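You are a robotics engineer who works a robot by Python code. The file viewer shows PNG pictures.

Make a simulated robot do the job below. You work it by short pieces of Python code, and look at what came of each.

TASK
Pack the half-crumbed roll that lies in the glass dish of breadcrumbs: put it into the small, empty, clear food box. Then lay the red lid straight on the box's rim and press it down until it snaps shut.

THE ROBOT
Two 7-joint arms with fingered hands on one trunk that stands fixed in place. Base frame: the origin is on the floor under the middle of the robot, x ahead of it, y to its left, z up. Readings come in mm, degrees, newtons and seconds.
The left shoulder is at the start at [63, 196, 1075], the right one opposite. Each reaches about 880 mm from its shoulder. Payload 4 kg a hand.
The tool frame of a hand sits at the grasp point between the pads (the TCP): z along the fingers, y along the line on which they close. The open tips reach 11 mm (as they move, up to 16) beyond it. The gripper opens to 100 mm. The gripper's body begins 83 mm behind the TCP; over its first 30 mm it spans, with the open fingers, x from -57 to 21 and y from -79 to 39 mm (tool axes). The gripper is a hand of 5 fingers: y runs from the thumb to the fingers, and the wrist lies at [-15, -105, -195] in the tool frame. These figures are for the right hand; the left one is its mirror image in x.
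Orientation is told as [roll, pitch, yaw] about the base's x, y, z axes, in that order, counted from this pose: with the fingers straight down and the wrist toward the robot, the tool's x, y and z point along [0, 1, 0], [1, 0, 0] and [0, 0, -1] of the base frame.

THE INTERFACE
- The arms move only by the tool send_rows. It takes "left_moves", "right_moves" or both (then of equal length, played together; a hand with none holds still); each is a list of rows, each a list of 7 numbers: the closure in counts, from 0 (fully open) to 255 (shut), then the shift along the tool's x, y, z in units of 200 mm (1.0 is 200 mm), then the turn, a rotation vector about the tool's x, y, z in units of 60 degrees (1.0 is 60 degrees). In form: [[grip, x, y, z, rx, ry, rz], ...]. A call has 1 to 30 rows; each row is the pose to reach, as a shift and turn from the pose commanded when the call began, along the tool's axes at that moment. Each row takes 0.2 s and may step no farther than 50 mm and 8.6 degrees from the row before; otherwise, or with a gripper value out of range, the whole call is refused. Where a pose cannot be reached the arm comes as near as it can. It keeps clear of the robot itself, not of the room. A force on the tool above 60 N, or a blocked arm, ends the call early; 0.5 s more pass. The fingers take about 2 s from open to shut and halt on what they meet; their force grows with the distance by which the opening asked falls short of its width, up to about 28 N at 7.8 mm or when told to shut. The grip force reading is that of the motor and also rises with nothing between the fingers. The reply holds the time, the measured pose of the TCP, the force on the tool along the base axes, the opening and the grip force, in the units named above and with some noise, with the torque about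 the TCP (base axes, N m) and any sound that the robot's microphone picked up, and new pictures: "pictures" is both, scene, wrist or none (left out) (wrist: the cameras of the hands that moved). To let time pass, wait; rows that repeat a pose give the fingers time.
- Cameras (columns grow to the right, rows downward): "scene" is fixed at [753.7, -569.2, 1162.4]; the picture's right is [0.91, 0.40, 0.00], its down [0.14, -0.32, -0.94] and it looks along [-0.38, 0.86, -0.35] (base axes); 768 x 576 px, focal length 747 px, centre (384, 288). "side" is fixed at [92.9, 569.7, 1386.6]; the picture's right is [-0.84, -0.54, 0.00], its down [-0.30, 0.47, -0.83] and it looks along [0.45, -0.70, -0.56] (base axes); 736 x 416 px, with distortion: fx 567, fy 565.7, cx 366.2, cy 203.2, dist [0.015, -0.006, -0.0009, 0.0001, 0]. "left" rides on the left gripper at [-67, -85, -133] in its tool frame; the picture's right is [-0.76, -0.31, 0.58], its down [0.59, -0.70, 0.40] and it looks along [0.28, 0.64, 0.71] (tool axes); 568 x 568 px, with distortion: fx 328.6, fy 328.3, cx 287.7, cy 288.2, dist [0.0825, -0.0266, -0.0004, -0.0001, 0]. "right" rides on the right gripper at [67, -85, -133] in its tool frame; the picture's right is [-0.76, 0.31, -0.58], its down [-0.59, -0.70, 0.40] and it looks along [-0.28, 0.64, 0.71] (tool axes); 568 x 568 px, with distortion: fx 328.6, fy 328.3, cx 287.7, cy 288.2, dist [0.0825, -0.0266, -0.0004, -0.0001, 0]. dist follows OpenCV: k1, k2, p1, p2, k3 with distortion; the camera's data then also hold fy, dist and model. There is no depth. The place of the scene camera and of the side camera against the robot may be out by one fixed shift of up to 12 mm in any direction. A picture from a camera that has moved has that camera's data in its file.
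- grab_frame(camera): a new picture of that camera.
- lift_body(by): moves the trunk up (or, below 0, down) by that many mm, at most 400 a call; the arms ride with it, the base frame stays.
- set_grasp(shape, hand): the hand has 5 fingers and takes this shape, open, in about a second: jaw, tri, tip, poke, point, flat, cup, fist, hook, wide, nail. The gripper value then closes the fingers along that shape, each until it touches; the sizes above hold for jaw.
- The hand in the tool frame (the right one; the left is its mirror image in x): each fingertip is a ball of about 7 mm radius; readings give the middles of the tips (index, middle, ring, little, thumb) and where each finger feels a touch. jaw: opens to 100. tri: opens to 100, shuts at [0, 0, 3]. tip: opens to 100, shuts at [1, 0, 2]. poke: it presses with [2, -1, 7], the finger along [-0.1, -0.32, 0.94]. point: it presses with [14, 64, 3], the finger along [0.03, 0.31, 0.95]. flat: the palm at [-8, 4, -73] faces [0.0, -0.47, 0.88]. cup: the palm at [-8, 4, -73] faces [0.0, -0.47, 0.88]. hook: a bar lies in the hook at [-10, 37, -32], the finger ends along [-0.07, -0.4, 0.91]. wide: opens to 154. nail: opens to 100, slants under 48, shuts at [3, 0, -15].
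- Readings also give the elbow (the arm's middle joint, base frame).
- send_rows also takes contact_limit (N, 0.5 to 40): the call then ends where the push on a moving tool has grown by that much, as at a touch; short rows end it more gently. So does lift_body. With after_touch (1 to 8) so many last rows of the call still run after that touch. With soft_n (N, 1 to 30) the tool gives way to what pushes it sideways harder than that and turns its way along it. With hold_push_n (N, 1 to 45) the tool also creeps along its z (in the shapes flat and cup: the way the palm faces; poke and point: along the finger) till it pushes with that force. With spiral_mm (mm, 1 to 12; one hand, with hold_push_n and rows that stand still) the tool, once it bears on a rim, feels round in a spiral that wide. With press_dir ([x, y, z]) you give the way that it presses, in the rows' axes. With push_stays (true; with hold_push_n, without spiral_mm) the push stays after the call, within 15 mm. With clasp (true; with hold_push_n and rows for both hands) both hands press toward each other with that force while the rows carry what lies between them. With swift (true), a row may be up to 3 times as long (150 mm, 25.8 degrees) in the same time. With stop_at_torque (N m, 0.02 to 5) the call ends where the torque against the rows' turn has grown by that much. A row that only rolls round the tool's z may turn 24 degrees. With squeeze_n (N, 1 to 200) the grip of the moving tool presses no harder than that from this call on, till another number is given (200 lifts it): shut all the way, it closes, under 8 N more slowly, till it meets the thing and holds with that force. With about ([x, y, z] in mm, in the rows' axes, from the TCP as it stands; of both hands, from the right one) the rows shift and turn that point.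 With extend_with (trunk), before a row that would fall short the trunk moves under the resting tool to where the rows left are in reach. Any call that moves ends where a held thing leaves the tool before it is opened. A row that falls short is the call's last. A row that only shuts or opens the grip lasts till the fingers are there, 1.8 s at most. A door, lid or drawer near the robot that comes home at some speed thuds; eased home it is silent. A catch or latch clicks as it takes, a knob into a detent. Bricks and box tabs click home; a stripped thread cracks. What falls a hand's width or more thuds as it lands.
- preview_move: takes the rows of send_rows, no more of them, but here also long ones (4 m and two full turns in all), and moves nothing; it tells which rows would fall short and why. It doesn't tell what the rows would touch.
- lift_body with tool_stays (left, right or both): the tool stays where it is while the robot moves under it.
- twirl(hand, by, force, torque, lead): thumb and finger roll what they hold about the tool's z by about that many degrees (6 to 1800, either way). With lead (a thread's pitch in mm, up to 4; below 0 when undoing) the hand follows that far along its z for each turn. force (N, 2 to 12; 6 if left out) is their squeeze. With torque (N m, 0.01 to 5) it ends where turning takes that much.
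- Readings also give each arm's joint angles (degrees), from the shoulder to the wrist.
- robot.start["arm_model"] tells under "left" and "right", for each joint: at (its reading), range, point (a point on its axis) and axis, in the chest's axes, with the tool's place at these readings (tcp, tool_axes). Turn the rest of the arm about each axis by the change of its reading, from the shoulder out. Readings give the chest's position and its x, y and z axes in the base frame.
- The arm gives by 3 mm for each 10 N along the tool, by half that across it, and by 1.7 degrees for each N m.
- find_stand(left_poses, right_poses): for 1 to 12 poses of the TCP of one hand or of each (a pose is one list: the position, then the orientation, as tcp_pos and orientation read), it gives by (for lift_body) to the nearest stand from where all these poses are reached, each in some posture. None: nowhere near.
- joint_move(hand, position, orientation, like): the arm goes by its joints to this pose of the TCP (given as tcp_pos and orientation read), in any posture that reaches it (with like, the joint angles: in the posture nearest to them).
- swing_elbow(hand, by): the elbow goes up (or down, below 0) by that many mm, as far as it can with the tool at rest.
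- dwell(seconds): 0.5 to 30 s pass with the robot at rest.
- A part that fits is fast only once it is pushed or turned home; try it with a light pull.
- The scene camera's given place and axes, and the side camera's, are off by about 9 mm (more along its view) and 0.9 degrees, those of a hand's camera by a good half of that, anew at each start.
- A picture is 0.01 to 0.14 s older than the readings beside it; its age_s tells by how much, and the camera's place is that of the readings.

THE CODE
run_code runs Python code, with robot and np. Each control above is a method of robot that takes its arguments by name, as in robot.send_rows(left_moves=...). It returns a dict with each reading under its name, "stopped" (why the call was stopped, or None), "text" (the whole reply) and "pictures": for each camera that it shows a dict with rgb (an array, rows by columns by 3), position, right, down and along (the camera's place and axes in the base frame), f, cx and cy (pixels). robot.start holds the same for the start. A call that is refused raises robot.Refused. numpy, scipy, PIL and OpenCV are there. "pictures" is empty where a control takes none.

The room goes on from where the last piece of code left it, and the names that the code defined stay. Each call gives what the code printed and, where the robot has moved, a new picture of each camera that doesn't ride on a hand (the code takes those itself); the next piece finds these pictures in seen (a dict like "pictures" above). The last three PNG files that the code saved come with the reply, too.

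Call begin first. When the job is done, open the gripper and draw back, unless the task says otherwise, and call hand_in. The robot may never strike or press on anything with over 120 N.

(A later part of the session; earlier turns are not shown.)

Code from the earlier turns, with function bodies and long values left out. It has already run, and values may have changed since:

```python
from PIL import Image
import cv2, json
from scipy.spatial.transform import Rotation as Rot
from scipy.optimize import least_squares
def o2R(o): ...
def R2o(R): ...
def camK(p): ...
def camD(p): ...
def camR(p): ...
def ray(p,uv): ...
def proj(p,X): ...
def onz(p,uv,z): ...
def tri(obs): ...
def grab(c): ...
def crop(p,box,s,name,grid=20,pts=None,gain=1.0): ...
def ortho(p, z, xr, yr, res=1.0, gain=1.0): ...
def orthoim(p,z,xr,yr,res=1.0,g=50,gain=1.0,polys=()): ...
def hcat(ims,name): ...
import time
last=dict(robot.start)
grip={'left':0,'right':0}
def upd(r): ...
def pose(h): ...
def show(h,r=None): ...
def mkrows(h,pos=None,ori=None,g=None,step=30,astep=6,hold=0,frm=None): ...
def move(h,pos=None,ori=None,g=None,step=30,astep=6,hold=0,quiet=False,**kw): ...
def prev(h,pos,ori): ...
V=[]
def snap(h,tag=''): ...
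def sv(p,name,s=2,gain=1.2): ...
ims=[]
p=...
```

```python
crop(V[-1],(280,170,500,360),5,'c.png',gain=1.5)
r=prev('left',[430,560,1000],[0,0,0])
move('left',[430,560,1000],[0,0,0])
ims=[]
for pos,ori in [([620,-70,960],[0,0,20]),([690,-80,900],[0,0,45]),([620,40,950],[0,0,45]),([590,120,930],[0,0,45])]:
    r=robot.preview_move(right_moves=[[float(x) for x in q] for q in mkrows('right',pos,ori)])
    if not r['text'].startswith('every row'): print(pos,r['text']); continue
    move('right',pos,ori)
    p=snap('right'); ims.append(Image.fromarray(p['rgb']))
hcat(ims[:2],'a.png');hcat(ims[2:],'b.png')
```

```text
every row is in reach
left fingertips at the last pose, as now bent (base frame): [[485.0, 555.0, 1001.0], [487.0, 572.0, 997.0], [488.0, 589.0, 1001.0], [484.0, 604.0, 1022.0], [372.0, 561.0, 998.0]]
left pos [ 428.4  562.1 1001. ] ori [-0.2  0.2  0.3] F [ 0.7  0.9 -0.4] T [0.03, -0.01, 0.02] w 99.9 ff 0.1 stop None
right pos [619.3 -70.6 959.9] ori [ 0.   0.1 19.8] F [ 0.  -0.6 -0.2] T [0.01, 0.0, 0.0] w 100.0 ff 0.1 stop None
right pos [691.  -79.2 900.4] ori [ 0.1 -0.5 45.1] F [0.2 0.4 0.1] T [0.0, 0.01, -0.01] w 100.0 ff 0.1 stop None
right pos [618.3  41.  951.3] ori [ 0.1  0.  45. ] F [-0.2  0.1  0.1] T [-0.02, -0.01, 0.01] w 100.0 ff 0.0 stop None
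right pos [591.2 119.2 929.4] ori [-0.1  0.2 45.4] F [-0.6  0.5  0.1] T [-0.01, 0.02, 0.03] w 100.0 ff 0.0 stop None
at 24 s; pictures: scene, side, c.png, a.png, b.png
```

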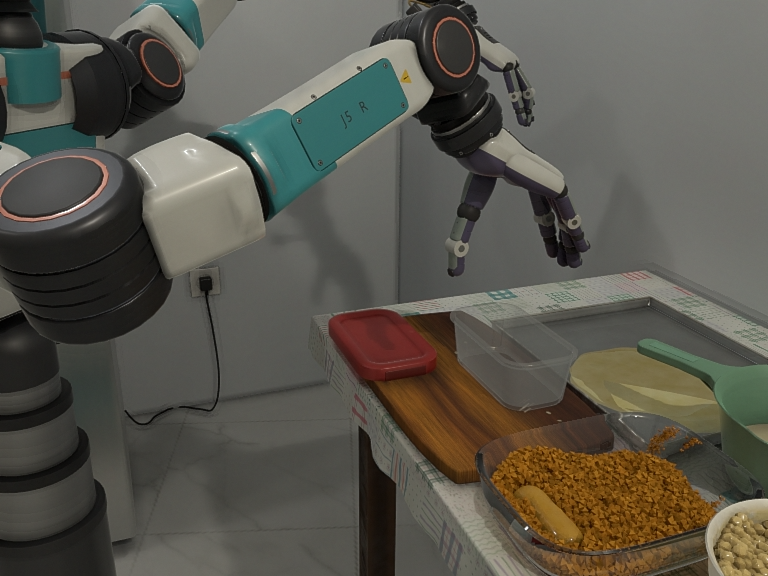

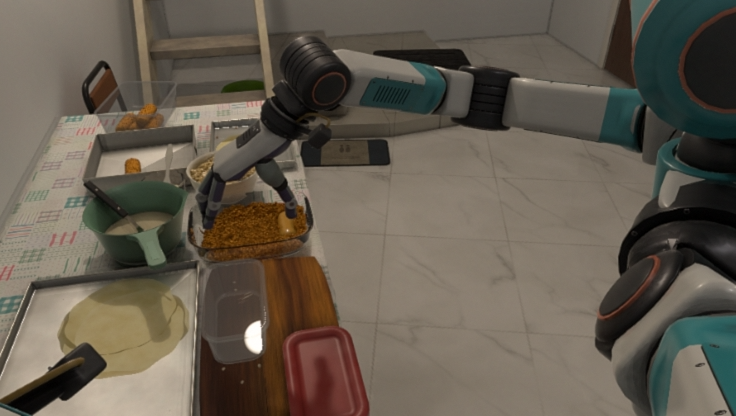

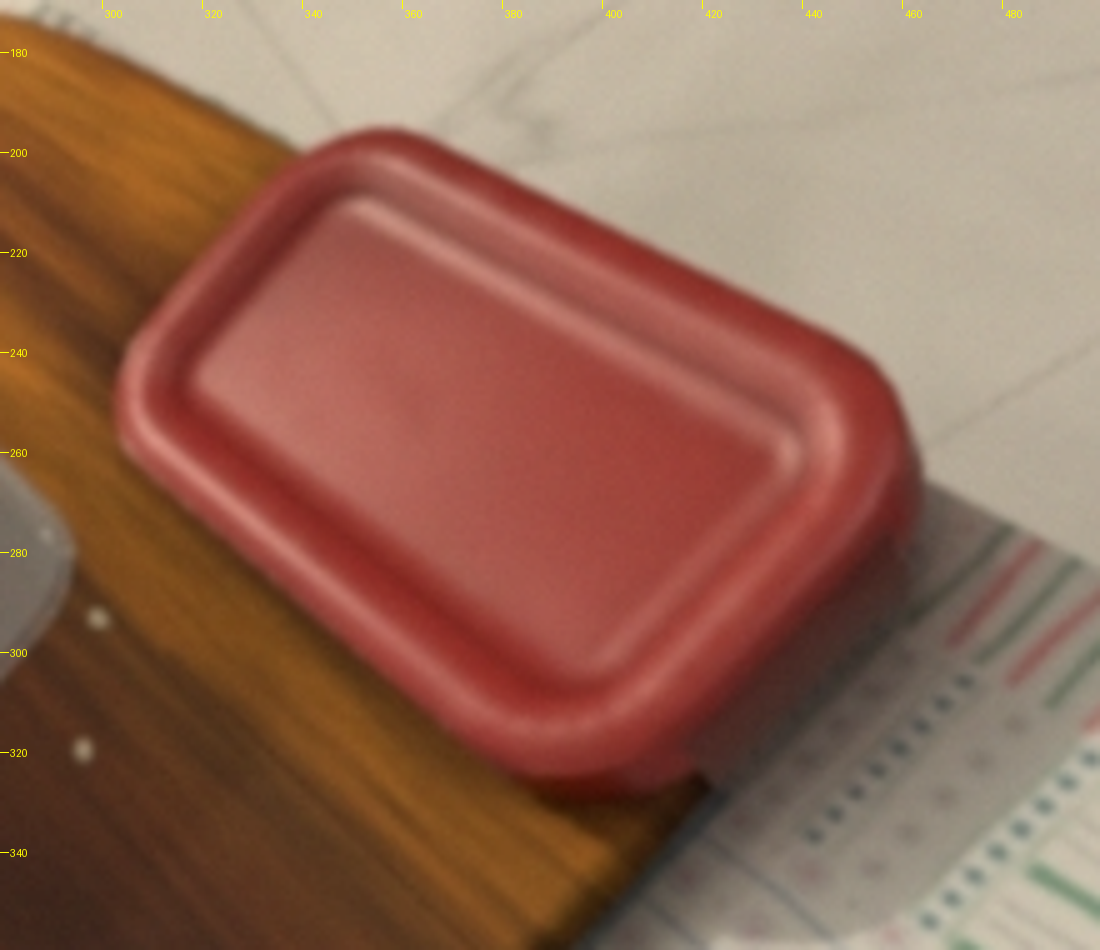

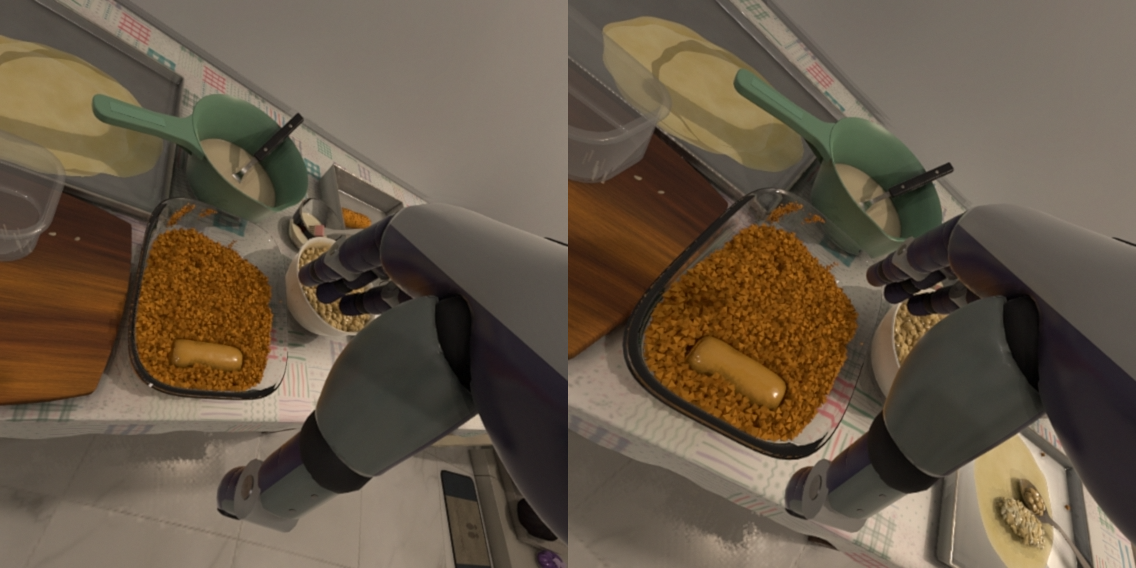

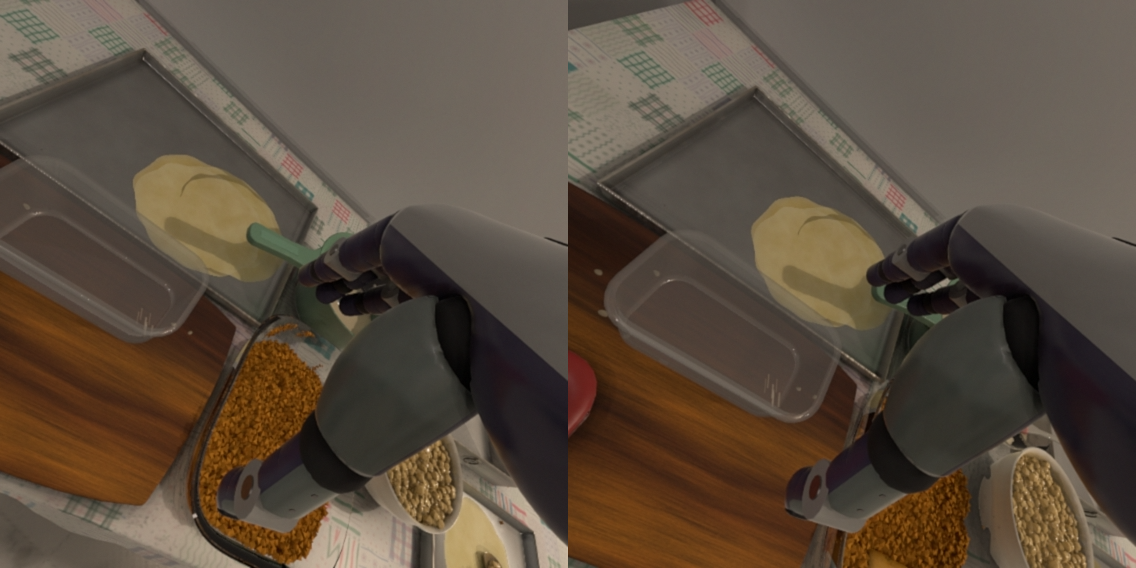

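```python
ims=[]
for pos,ori in [([590,190,930],[0,0,45]),([600,200,960],[0,15,10]),([520,160,960],[-10,10,70]),([440,170,930],[0,0,45]),([410,150,870],[0,0,45]),([450,220,950],[0,10,10])]:
    r=robot.preview_move(right_moves=[[float(x) for x in q] for q in mkrows('right',pos,ori)])
    if not r['text'].startswith('every row'): print(pos,r['text']); continue
    move('right',pos,ori)
    p=snap('right'); ims.append(Image.fromarray(p['rgb']))
hcat(ims[:2],'a.png');hcat(ims[2:4],'b.png')
if len(ims)>4: hcat(ims[4:],'c.png')
```

```text
right pos [588.4 189.6 929.6] ori [ 0.   0.3 44.9] F [-0.1 -0.2  0. ] T [-0.03, 0.0, -0.01] w 100.0 ff 0.2 stop None
right pos [602.  200.6 961.3] ori [ 0.2 15.1 10.3] F [0.1 0.1 0.6] T [0.06, 0.03, 0.0] w 100.0 ff 0.0 stop None
right pos [517.7 160.3 959.1] ori [-10.2  10.1  69.6] F [-0.2 -0.5  0.7] T [0.0, -0.04, 0.01] w 100.0 ff 0.0 stop None
right pos [442.6 170.1 931.1] ori [-0.4 -0.1 45. ] F [ 0.2  0.  -1. ] T [-0.03, 0.01, 0.01] w 100.0 ff 0.0 stop None
right pos [408.6 151.2 868.5] ori [ 0.2 -0.3 45.1] F [0.8 0.6 0.1] T [-0.01, 0.0, 0.0] w 100.0 ff 0.1 stop None
right pos [449.6 220.4 949.8] ori [-0.3 10.4  9.9] F [-0.5 -0.1 -0.5] T [0.0, -0.04, 0.02] w 100.0 ff 0.0 stop None
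at 38 s; pictures: scene, side, a.png, b.png, c.png
```

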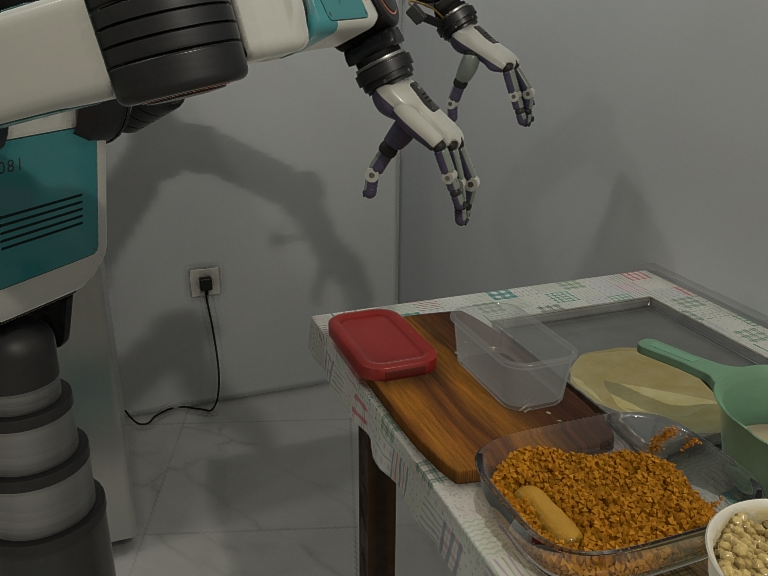

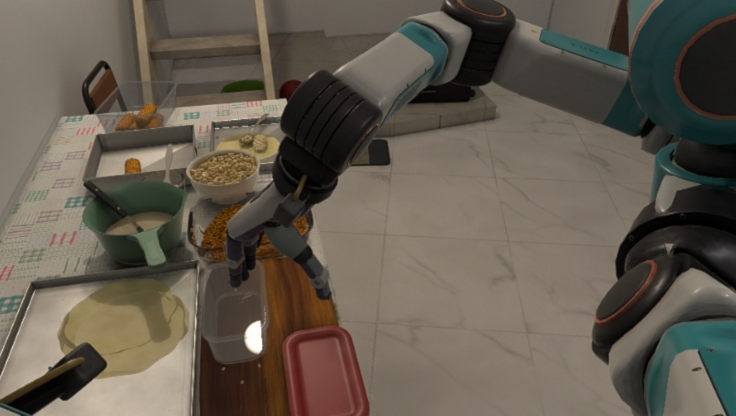

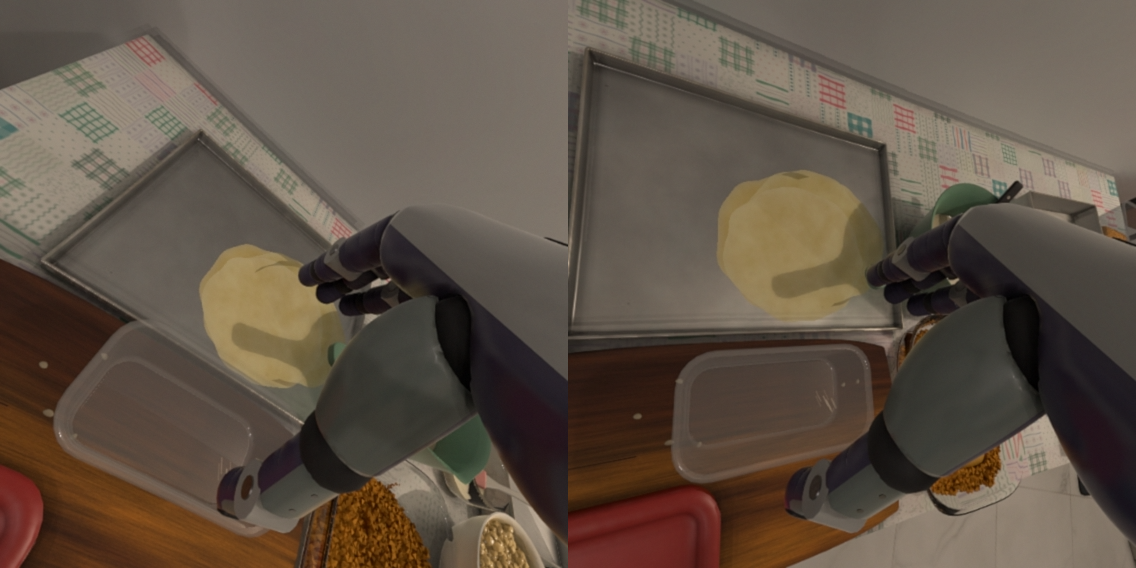

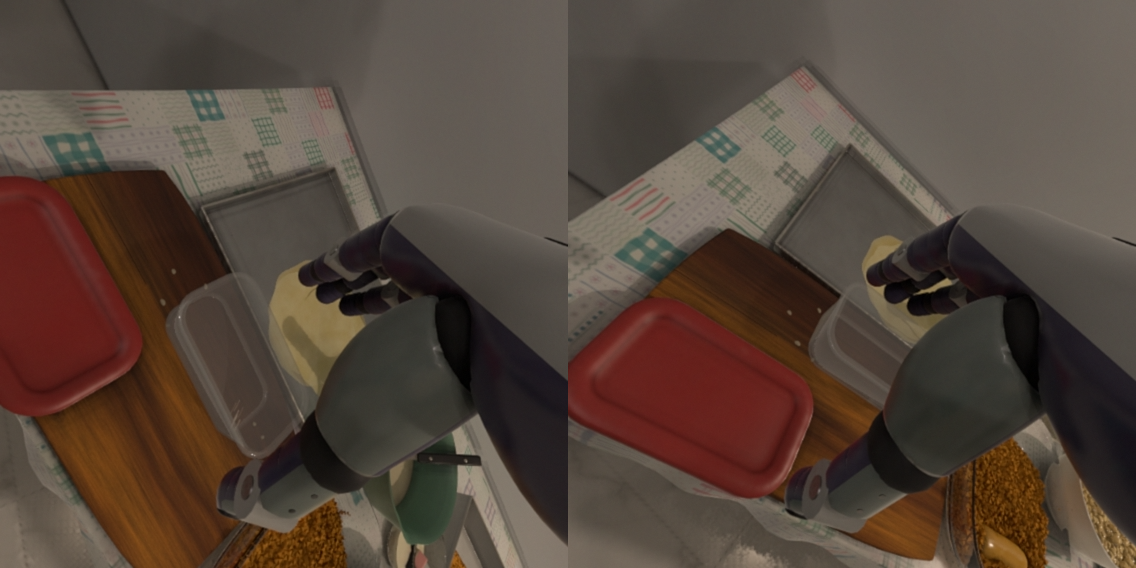

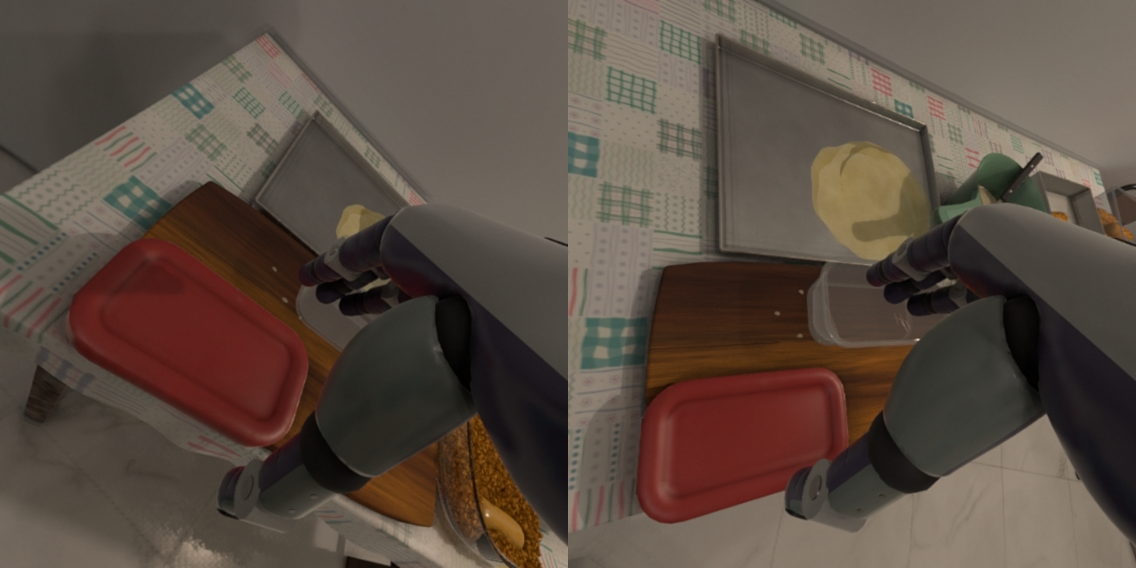

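```python
from scipy.sparse import lil_matrix
Sc=dict(seen['scene']);Sc['hand']='scene'; Si=dict(seen['side']);Si['hand']='side'
ALL=V+[Sc,Si]
def handmask(h):
    m=np.full((568,568),255,np.uint8)
    if h in('left','right'):
        poly=np.array([(568,228),(420,198),(390,205),(290,262),(300,310),(335,322),(305,400),(210,470),(210,525),(295,542),(380,480),(470,430),(568,568)])
        if h=='left': poly=np.array([(568-x,y) for x,y in poly])
        cv2.fillPoly(m,[poly.astype(np.int32)],0)
    return m
XR=(250,1000);YR=(-250,700);ZP=757
def prep(p):
    a=ortho(p,ZP,XR,YR,1.0); g=cv2.cvtColor(a,cv2.COLOR_RGB2GRAY).astype(np.float32)
    q=dict(p); m=handmask(p['hand']) if p['hand'] in('left','right') else np.full(p['rgb'].shape[:2],255,np.uint8)
    q['rgb']=np.dstack([m]*3); mm=ortho(q,ZP,XR,YR,1.0)[...,0]>250
    mm=cv2.erode(mm.astype(np.uint8),np.ones((37,37),np.uint8))
    return cv2.GaussianBlur(g,(0,0),1.0),mm
OR=[prep(p) for p in ALL]
def o2w(u,v): return np.array([XR[1]-v,YR[1]-u,ZP])
tracks=[];H=16;Wn=22
used=np.zeros_like(OR[0][1])
for i in [8,7,11,12,13,14,16,3,4,5,2,0,1,9,10,15,6]:
    g,m=OR[i]; mk=(m&(1-used)).astype(np.uint8); mk[:45]=0;mk[-45:]=0;mk[:,:45]=0;mk[:,-45:]=0
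    c=cv2.goodFeaturesToTrack(g,150,0.03,14,mask=mk,blockSize=7)
    if c is None: continue
    for u,v in c[:,0].astype(int):
        T=g[v-H:v+H+1,u-H:u+H+1]; t=[(i,proj(ALL[i],o2w(u,v))[0])]
        for j,(g2,m2) in enumerate(OR):
            if j==i or not m2[v,u]: continue
            s=cv2.matchTemplate(g2[v-H-Wn:v+H+Wn+1,u-H-Wn:u+H+Wn+1],T,cv2.TM_CCOEFF_NORMED)
            _,mx,_,(a,b)=cv2.minMaxLoc(s)
            if mx<0.85 or min(a,b)<1 or max(a,b)>2*Wn-1: continue
            s2=s.copy(); s2[max(0,b-4):b+5,max(0,a-4):a+5]=-1
            if s2.max()>mx-0.06: continue
            da=0.5*(s[b,a-1]-s[b,a+1])/(s[b,a-1]-2*mx+s[b,a+1]);db=0.5*(s[b-1,a]-s[b+1,a])/(s[b-1,a]-2*mx+s[b+1,a])
            t.append((j,proj(ALL[j],o2w(u+a+da-Wn,v+b+db-Wn))[0]))
        if len(t)>=3:
            tracks.append(t); cv2.circle(used,(int(u),int(v)),10,1,-1)
print(len(ALL),len(tracks),np.bincount([j for t in tracks for j,_ in t],minlength=len(ALL)))
```

```text
19 578 [202 117 212 186 119 182  84 129 103 174 187 182  95 199 235 201 211  98  57]
at 38 s; pictures: none, as the robot has not moved
```

```python
names=['left','right','scene','side']
def corr(p,c,e=None):
    # c: 3 shift (camera axes), 3 rot (deg, camera axes); e: per view tool pose error (base axes)
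    q=dict(p); R=camR(p); 
    U,_,Vt=np.linalg.svd(R); R=U@Vt
    pos=np.array(p['position'],float)+R@c[:3]; R=R@Rot.from_rotvec(c[3:6],degrees=True).as_matrix()
    if e is not None and 'tcp' in p:
        dR=Rot.from_rotvec(e[3:],degrees=True).as_matrix(); pos=p['tcp']+dR@(pos-p['tcp'])+e[:3]; R=dR@R
    q['position']=pos;q['right'],q['down'],q['along']=R.T; return q
def runBA(tracks,x0=None):
    vi=np.array([j for t in tracks for j,_ in t]);ti=np.array([k for k,t in enumerate(tracks) for _ in t]);uv=np.array([u for t in tracks for _,u in t])
    nrm=np.zeros_like(uv);fs=np.zeros(len(uv))
    for j,p in enumerate(ALL):
        s=vi==j
        if s.any(): nrm[s]=cv2.undistortPoints(uv[s][:,None],camK(p),camD(p))[:,0];fs[s]=p['f']
    nv=len(ALL)
    def cams(x): return [corr(p,x[names.index(p['hand'])*6:][:6],x[24+6*j:30+6*j]) for j,p in enumerate(ALL)]
    def solve(x):
        cs=cams(x);C=np.array([c['position'] for c in cs]);Rm=np.array([camR(c) for c in cs])
        d=np.einsum('nij,nj->ni',Rm[vi],np.c_[nrm,np.ones(len(nrm))]);d/=np.linalg.norm(d,axis=1)[:,None]
        w=np.ones(len(d))
        for it in range(2):
            M=(np.eye(3)-d[:,:,None]*d[:,None,:])*w[:,None,None]
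            A=np.zeros((len(tracks),3,3));b=np.zeros((len(tracks),3));np.add.at(A,ti,M);np.add.at(b,ti,np.einsum('nij,nj->ni',M,C[vi]))
            X=np.linalg.solve(A,b[...,None])[...,0]
            Xc=np.einsum('nji,nj->ni',Rm[vi],X[ti]-C[vi]); w=(fs/Xc[:,2])**2
        return X,(Xc[:,:2]/Xc[:,2:]-nrm)*fs[:,None]
    sig=np.r_[[3,3,3,.35,.35,.35]*2,[8,8,8,.6,.6,.6]*2,[.3,.3,.3,.06,.06,.06]*nv]
    def f(x):
        r=solve(x)[1].ravel()/0.5
        r=np.sign(r)*np.sqrt(2*np.log1p(r*r/2))
        return np.r_[r,x/sig]
    s=least_squares(f,np.zeros(len(sig)) if x0 is None else x0,x_scale=sig,max_nfev=40)
    X,r=solve(s.x); return s,X,np.linalg.norm(r,axis=1),vi,ti,cams(s.x)
t0=time.time()
s,X,e,vi,ti,CS=runBA(tracks)
print(time.time()-t0,np.median(e)); 
k=0;tr2=[]
for t in tracks:
    ee=e[k:k+len(t)];k+=len(t)
    t=[a for a,b in zip(t,ee) if b<1.2]
    if len(t)>=3: tr2.append(t)
s,X,e,vi,ti,CS=runBA(tr2,s.x)
np.set_printoptions(precision=2)
print(len(tr2),np.median(e)); print(s.x[:24].reshape(4,6)); print(s.x[24:].reshape(-1,6))
cov=np.linalg.inv(s.jac.T@s.jac);print(np.sqrt(np.diag(cov))[:24].reshape(4,6))
print(np.histogram(X[:,2],bins=np.arange(744,800,2)))
CAL={n:s.x[i*6:i*6+6].copy() for i,n in enumerate(names)}
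```

```text
10.994148254394531 0.11566769422635804
539 0.10172416590536651
[[ 2.45 -5.12  7.67  0.2   0.56  0.06]
 [-1.82 -0.84  4.79  0.17  0.35 -0.11]
 [ 8.28 -2.5  -8.42 -0.46 -0.28 -0.52]
 [-7.93 -1.32  7.63 -0.06 -0.23 -0.06]]
[[ 0.45  0.17  0.29 -0.02 -0.06 -0.04]
 [-0.54 -0.34  0.01 -0.01  0.08  0.05]
 [ 0.22 -0.26  0.05  0.05 -0.03 -0.11]
 [-0.03 -0.39 -0.53  0.05  0.06  0.03]
 [-0.08  0.27 -0.25  0.01  0.07  0.11]
 [ 0.44  0.42  0.51 -0.02 -0.06 -0.  ]
 [-0.57  0.07 -0.   -0.03  0.02  0.01]
 [ 0.44  0.22  0.06  0.05 -0.02  0.02]
 [-0.23  0.6   0.1   0.03  0.01  0.12]
 [ 0.07  0.03  0.82  0.14 -0.01 -0.04]
 [ 0.11 -0.14 -0.23 -0.04  0.01 -0.03]
 [ 0.11 -0.26  0.05  0.    0.01 -0.12]
 [ 0.57 -0.    0.03 -0.05 -0.08  0.02]
 [-0.76 -0.25 -0.11 -0.02  0.06  0.05]
 [ 0.59 -0.35 -0.13 -0.07 -0.03 -0.09]
 [-0.13  0.51 -0.18  0.01 -0.01 -0.01]
 [-0.68 -0.3  -0.49 -0.06  0.05  0.05]
 [ 0.    0.    0.    0.    0.    0.  ]
 [ 0.    0.    0.    0.    0.    0.  ]]
[[0.51 0.51 0.74 0.05 0.05 0.05]
 [0.52 0.38 0.74 0.05 0.04 0.04]
 [1.55 2.38 1.78 0.11 0.09 0.07]
 [1.6  2.22 2.02 0.13 0.11 0.09]]
(array([  0,   0,   3, 266,  14,   1,  10,   3,   5,   7,  17,   5,  13,   3,   8,   8,  18,  63,  42,   8,   4,   6,   3,   3,   1,   0,   3]), array([744, 746, 748, 750, 752, 754, 756, 758, 760, 762, 764, 766, 768, 770, 772, 774, 776, 778, 780, 782, 784, 786, 788, 790, 792, 794, 796, 798]))
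at 38 s; pictures: none, as the robot has not moved
```

```python
def cal(p,h=None): return corr(p,CAL[h or p['hand']])
def tipsW(h,p=None):
    t,R=pose(h) if p is None else (p['tcp'],p['Rt'])
    return t+np.array(last[h+'_fingertips'])@R.T
def ballpts(c,X,r=7):
    d=X-c['position'];d/=np.linalg.norm(d);a=np.cross(d,[0.3,0.2,1]);a/=np.linalg.norm(a);b=np.cross(d,a)
    return proj(c,[X+r*(np.cos(t)*a+np.sin(t)*b) for t in np.linspace(0,6.28,24)])
p=V[15];c=cal(p);pts=np.vstack([ballpts(c,X_) for X_ in tipsW('right',p)])
i1=crop(c,(200,240,400,540),3,'t.png',pts=pts,gain=2)
p=V[5];c=cal(p);pts=np.vstack([ballpts(c,X_) for X_ in tipsW('left',p)])
i2=crop(c,(180,240,380,540),3,'t.png',pts=pts,gain=2)
hcat([i1,i2],'a.png')
c=cal(Sc);pts=np.vstack([ballpts(c,X_) for X_ in np.r_[tipsW('left'),tipsW('right')]])
crop(c,(340,80,560,240),5,'b.png',pts=pts,gain=1.5)
```

```text
at 38 s; pictures: t.png, a.png, b.png
```

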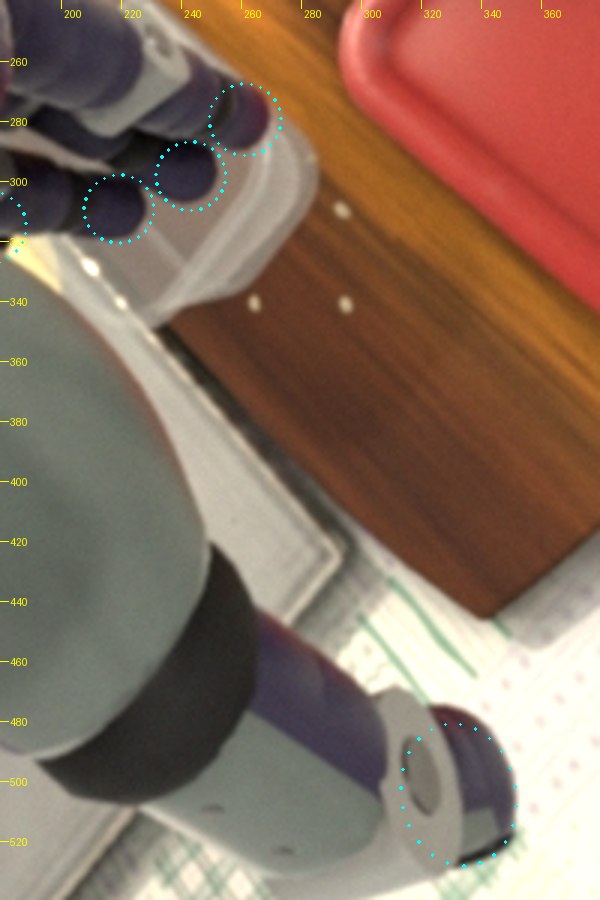

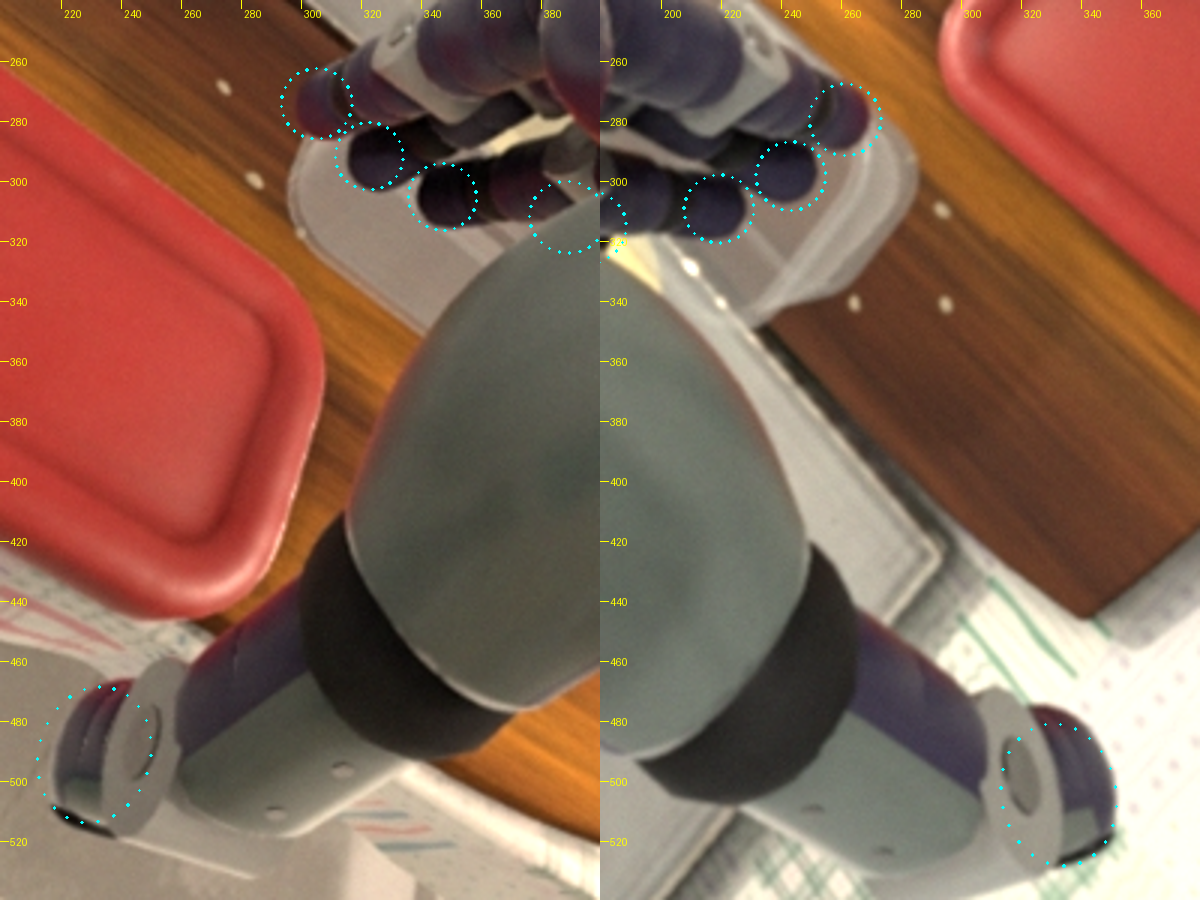

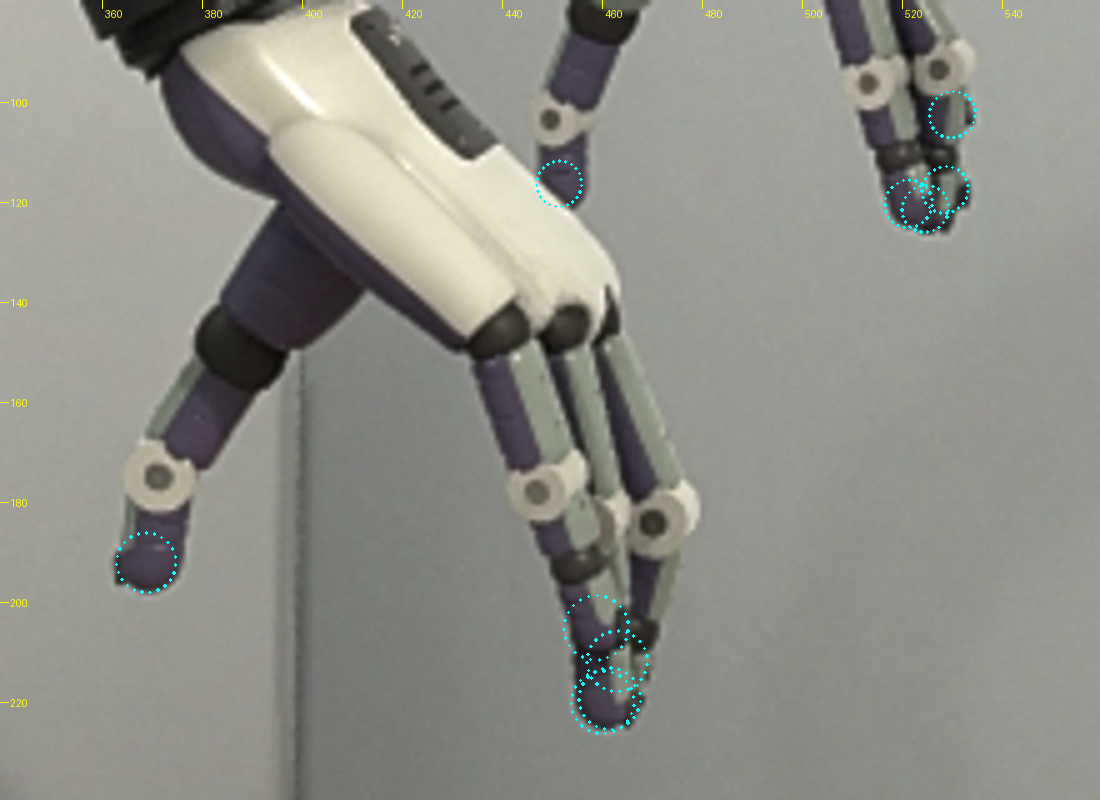

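```python
def rrect(cx,cy,th,L,W,r,z,n=10,side=0):
    P=[]
    for k,(sx,sy) in enumerate([(1,1),(-1,1),(-1,-1),(1,-1)]):
        for t in np.linspace(k*90,k*90+90,n):
            P.append((sx*(L/2-r)+r*np.cos(np.radians(t)),sy*(W/2-r)+r*np.sin(np.radians(t))))
    P=np.array(P)
    if side:
        Q=np.r_[P,P[:1]];s_=np.r_[0,np.cumsum(np.linalg.norm(np.diff(Q,axis=0),axis=1))];t=np.linspace(0,s_[-1],side,endpoint=False)
        P=np.c_[np.interp(t,s_,Q[:,0]),np.interp(t,s_,Q[:,1])]
    c,s_=np.cos(np.radians(th)),np.sin(np.radians(th))
    return np.c_[cx+c*P[:,0]-s_*P[:,1],cy+s_*P[:,0]+c*P[:,1],np.full(len(P),z)]
def redmask(p):
    a=cv2.GaussianBlur(p['rgb'],(0,0),0.7).astype(float);R_,G,B=a[...,0],a[...,1],a[...,2]
    m=((R_>1.45*G)&((G-B)<0.17*(R_-G)+2)&(R_>45)).astype(np.uint8)
    m=cv2.morphologyEx(m,cv2.MORPH_OPEN,np.ones((3,3),np.uint8))
    n,l,st,_=cv2.connectedComponentsWithStats(m); k=1+np.argmax(st[1:,4]); m=(l==k).astype(np.uint8)
    return m
ims=[]
idx=[2,5,6,14,15,16,17]
for j in idx:
    p=CS[j];m=redmask(p);a=p['rgb'].copy()
    cs,_=cv2.findContours(m,cv2.RETR_EXTERNAL,cv2.CHAIN_APPROX_NONE);cv2.drawContours(a,cs,-1,(0,255,0),1)
    ims.append(Image.fromarray(a))
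hcat(ims[:3],'a.png');hcat(ims[3:6],'b.png');ims[6].save('c.png')
```

```text
at 38 s; pictures: a.png, b.png, c.png
```

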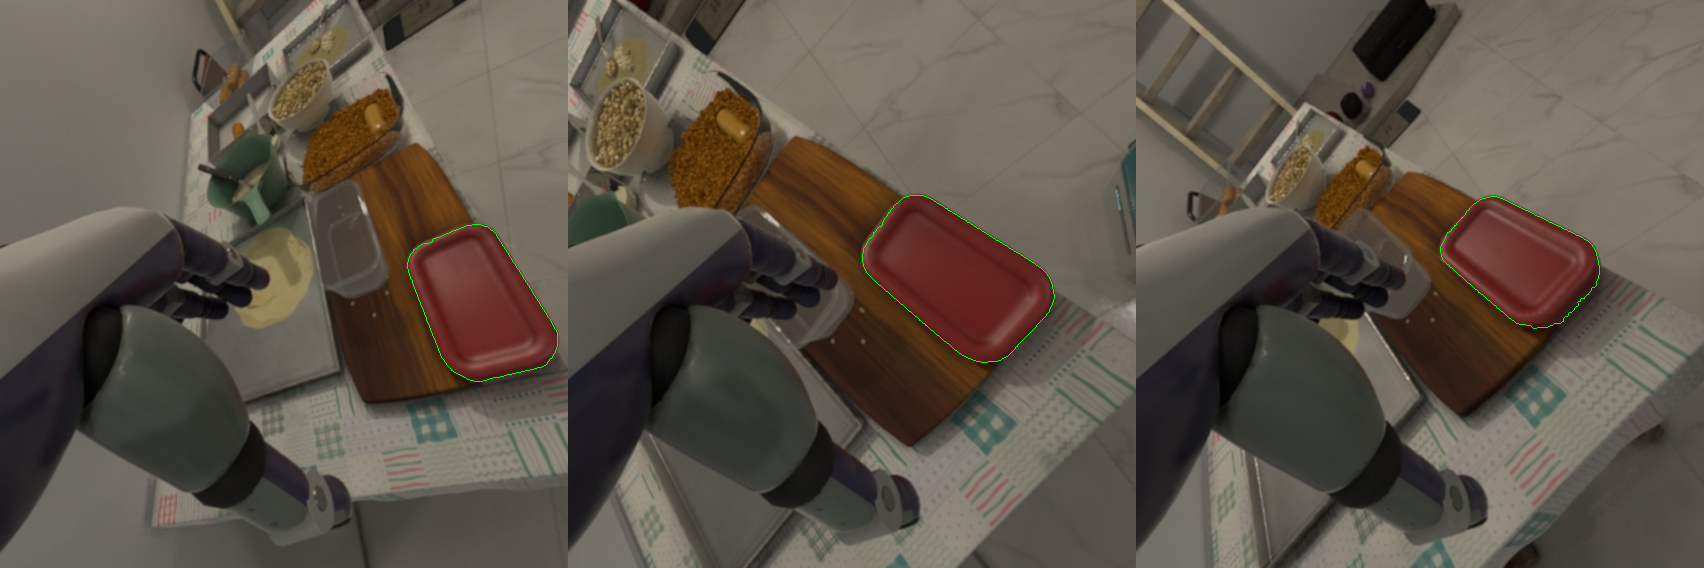

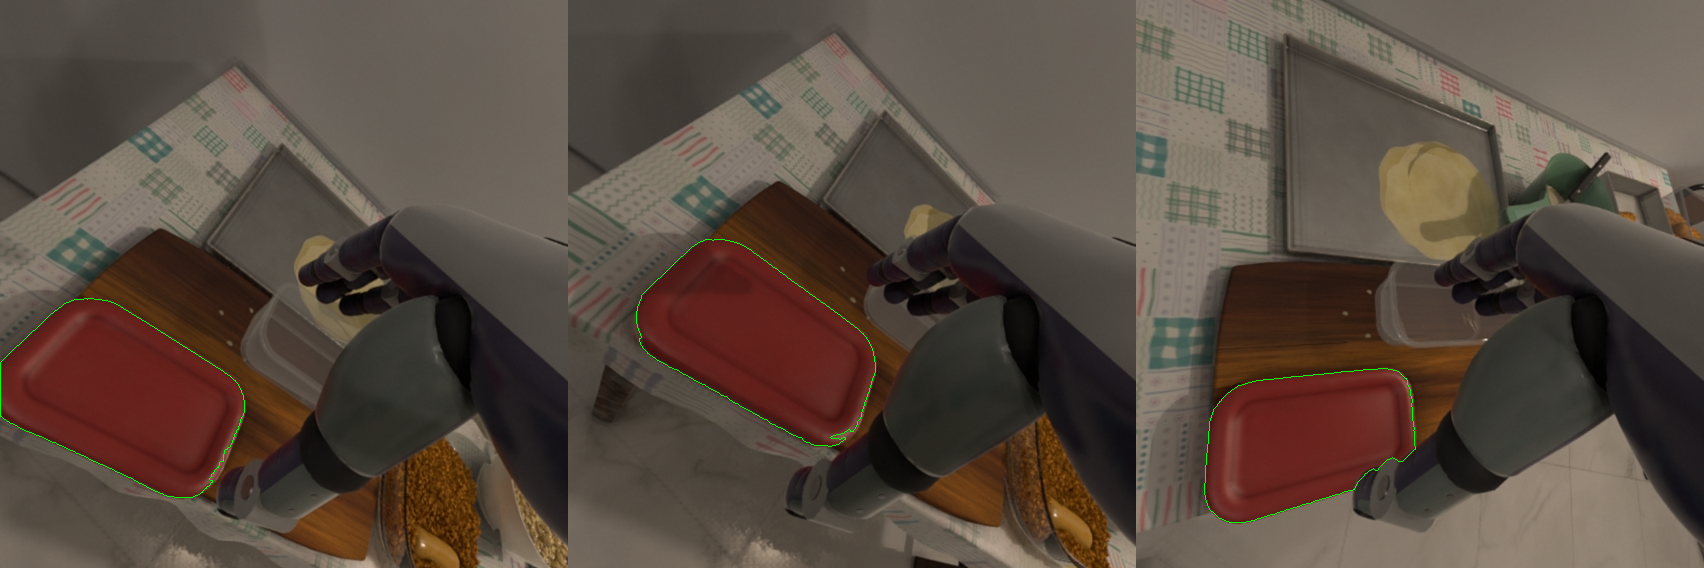

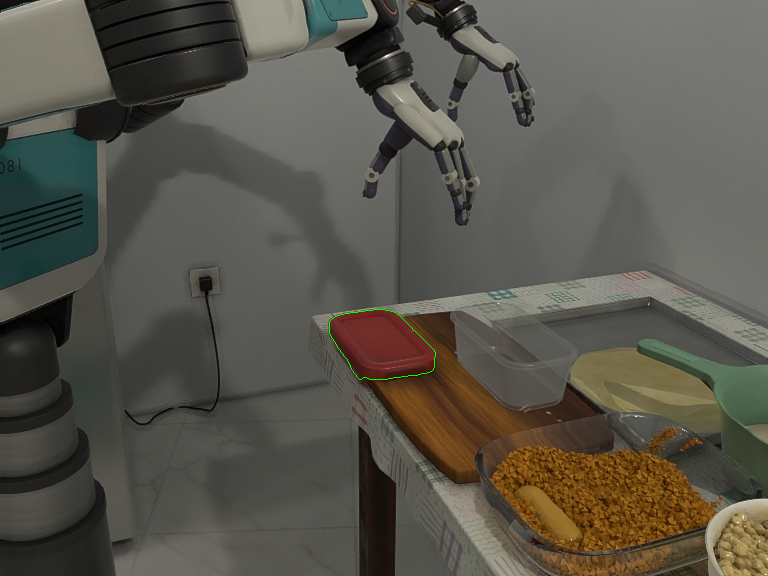

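```python
from scipy.spatial import ConvexHull
def contour(p,m=None,usemask=True):
    m=redmask(p) if m is None else m
    cs,_=cv2.findContours(m,cv2.RETR_EXTERNAL,cv2.CHAIN_APPROX_NONE);c=max(cs,key=len)[:,0]
    h=cv2.convexHull(c); keep=np.array([abs(cv2.pointPolygonTest(h,(float(u),float(v)),True))<1.2 for u,v in c])
    Hh,Ww=m.shape
    keep&=(c[:,0]>1)&(c[:,1]>1)&(c[:,0]<Ww-2)&(c[:,1]<Hh-2)
    if usemask and p['hand'] in('left','right'): keep&=handmask(p['hand'])[c[:,1],c[:,0]]>0
    return c[keep][::2].astype(float)
def hullres(p,X,c):
    uv=proj(p,X);eq=ConvexHull(uv).equations
    return (c@eq[:,:2].T+eq[:,2]).max(1)+0.5
def lidpts(x):
    cx,cy,th,L_,W_,r,z0,z1,e=x
    return np.vstack([rrect(cx,cy,th,L_,W_,r,z0)]+[rrect(cx,cy,th,L_-2*e*(1-np.cos(a)),W_-2*e*(1-np.cos(a)),r-e*(1-np.cos(a)),z1-e+e*np.sin(a)) for a in (0,.5,1,1.57)])
CT={j:contour(CS[j]) for j in idx}
f=lambda x:np.concatenate([hullres(CS[j],lidpts(x),CT[j]) for j in idx])
s_=least_squares(f,[410,188,-45,160,95,22,768,785,3],loss='soft_l1',f_scale=0.5)
LID=s_.x;print(LID,np.median(abs(s_.fun)))
# board height from the specks
print(tri([(CS[5],(294,310)),(CS[15],(284.5,300)),(CS[6],(299,293))]))
print(tri([(CS[5],(295,341.5)),(CS[15],(274.5,269)),(CS[6],(296.3,319.5))]))
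ims=[orthoim(CS[j],830,(470,690),(60,280),0.4,gain=1.7) for j in (4,10,11,12,13,17)]
hcat(ims[:3],'a.png');hcat(ims[3:],'b.png')
```

```text
[418.67 187.05 -44.89 169.43  96.93  30.33 769.03 783.21   1.49] 0.3375787206796339
(array([509.6 , 212.55, 768.27]), [0.6, 0.3, 0.4])
(array([510.26, 245.66, 768.09]), [0.4, 0.3, 0.2])
at 38 s; pictures: a.png, b.png
```

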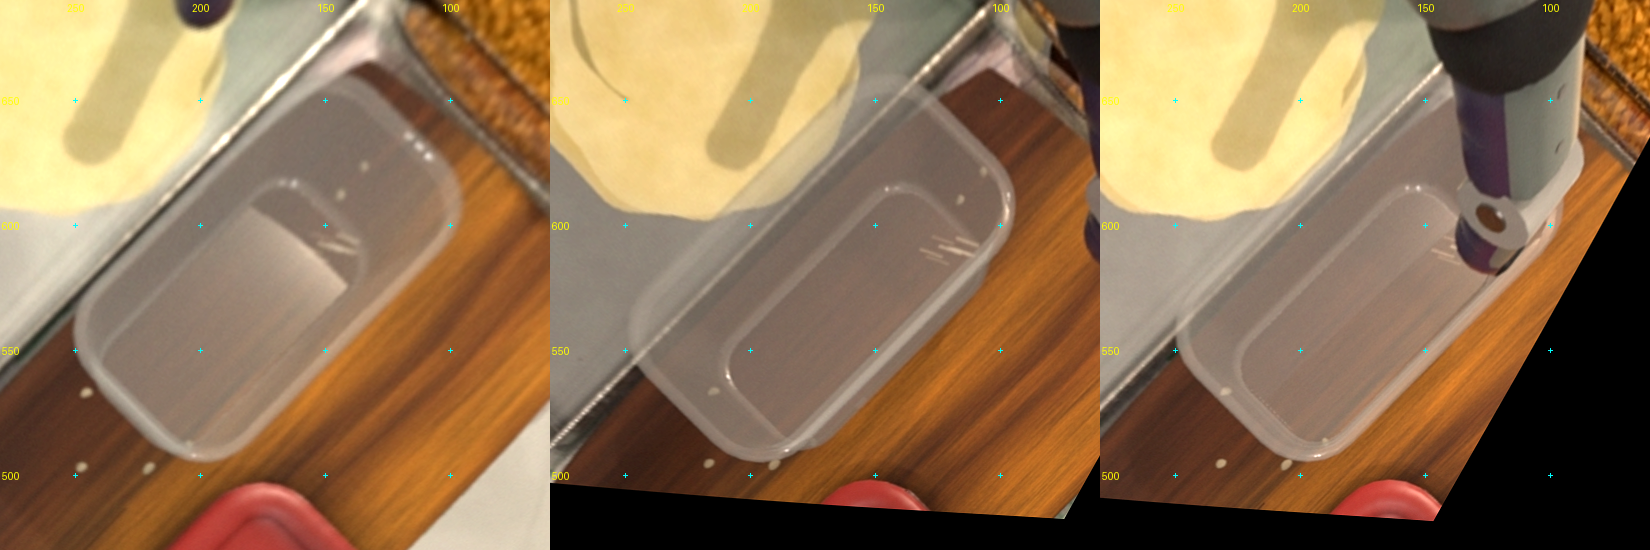

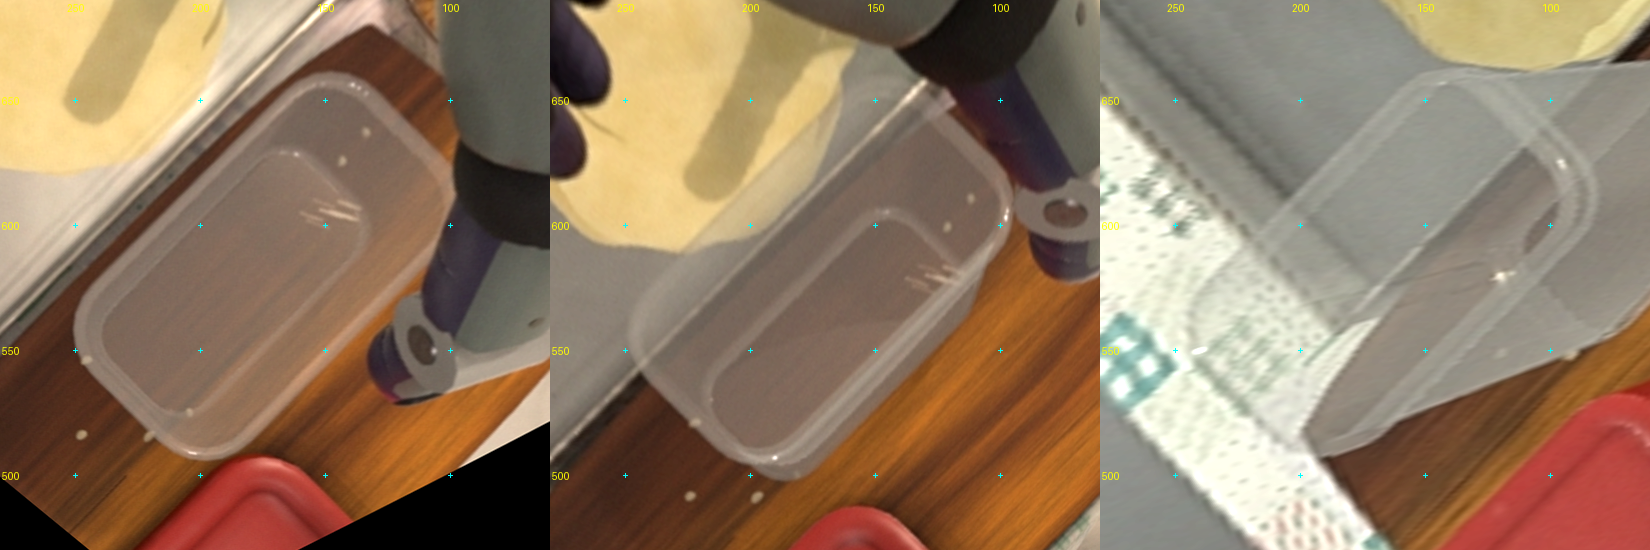

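```python
from scipy.optimize import minimize
from scipy.ndimage import map_coordinates
def gimg(p,s=0.7):
    a=p['rgb'].astype(np.float32); return cv2.GaussianBlur(np.log(a+8),(0,0),s)
def rimpts(x,n=120):
    cx,cy,th,L_,W_,r,z1,h=x
    return rrect(cx,cy,th,L_,W_,r,z1,side=n),rrect(cx,cy,th,L_,W_,r,z1-h,side=n)
def rimscore(x,views,G,vis=False):
    T,B=rimpts(x);sc=0;out=[]
    for p,g in zip(views,G):
        ut,ub=proj(p,T),proj(p,B)
        t=np.roll(ut,-1,0)-np.roll(ut,1,0);n=np.c_[t[:,1],-t[:,0]];n/=np.linalg.norm(n,axis=1)[:,None]
        n*=np.sign(((ut-ut.mean(0))*n).sum(1))[:,None]
        u=np.where((((ub-ut)*n).sum(1)>0)[:,None],ub,ut)
        Hh,Ww=g.shape[:2];ok=(u[:,0]>3)&(u[:,1]>3)&(u[:,0]<Ww-4)&(u[:,1]<Hh-4)
        if p['hand'] in('left','right'): ok&=handmask(p['hand'])[np.clip(u[:,1],0,567).astype(int),np.clip(u[:,0],0,567).astype(int)]>0
        a=u-0.8*n;b=u+0.8*n
        d=map_coordinates(g[...,2],[a[:,1],a[:,0]],order=1)-map_coordinates(g[...,2],[b[:,1],b[:,0]],order=1)
        sc+=np.sum(np.clip(d[ok],-.3,.3));out.append(u)
    return out if vis else -sc
bv=[1,2,3,4,8,9,10,11,12,13,14,16,17,18]
BV=[CS[j] for j in bv]
x=np.array([583.5,173,-45,165,92,28,829,4.])
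for sm in (1.5,0.6):
    G=[gimg(p,sm) for p in BV]
    o=minimize(rimscore,x,args=(BV,G),method='Nelder-Mead',options=dict(initial_simplex=np.r_[[x],x+np.diag([1,1,.7,2,2,3,1.5,1.5])],maxfev=900,xatol=.02,fatol=.01));x=o.x;print(x,o.fun)
BOX=x.copy()
U=rimscore(x,BV,G,True)
ims=[]
for j in (4,10,12,17):
    u=U[bv.index(j)];x0,y0=(u.min(0)-15).astype(int);x1,y1=(u.max(0)+15).astype(int)
    ims.append(crop(CS[j],(x0,y0,x1,y1),3.5 if j!=17 else 5.5,'t.png',pts=u[::2],gain=1.7))
hcat(ims[:2],'a.png');hcat(ims[2:],'b.png')
import os; os.remove('t.png')
```

```text
[584.08 171.92 -45.   163.68  89.49  26.74 826.5    2.21] -175.97906494140625
[584.28 171.93 -44.96 163.5   89.55  26.7  826.43   2.14] -197.92025756835938
at 38 s; pictures: a.png, b.png
```

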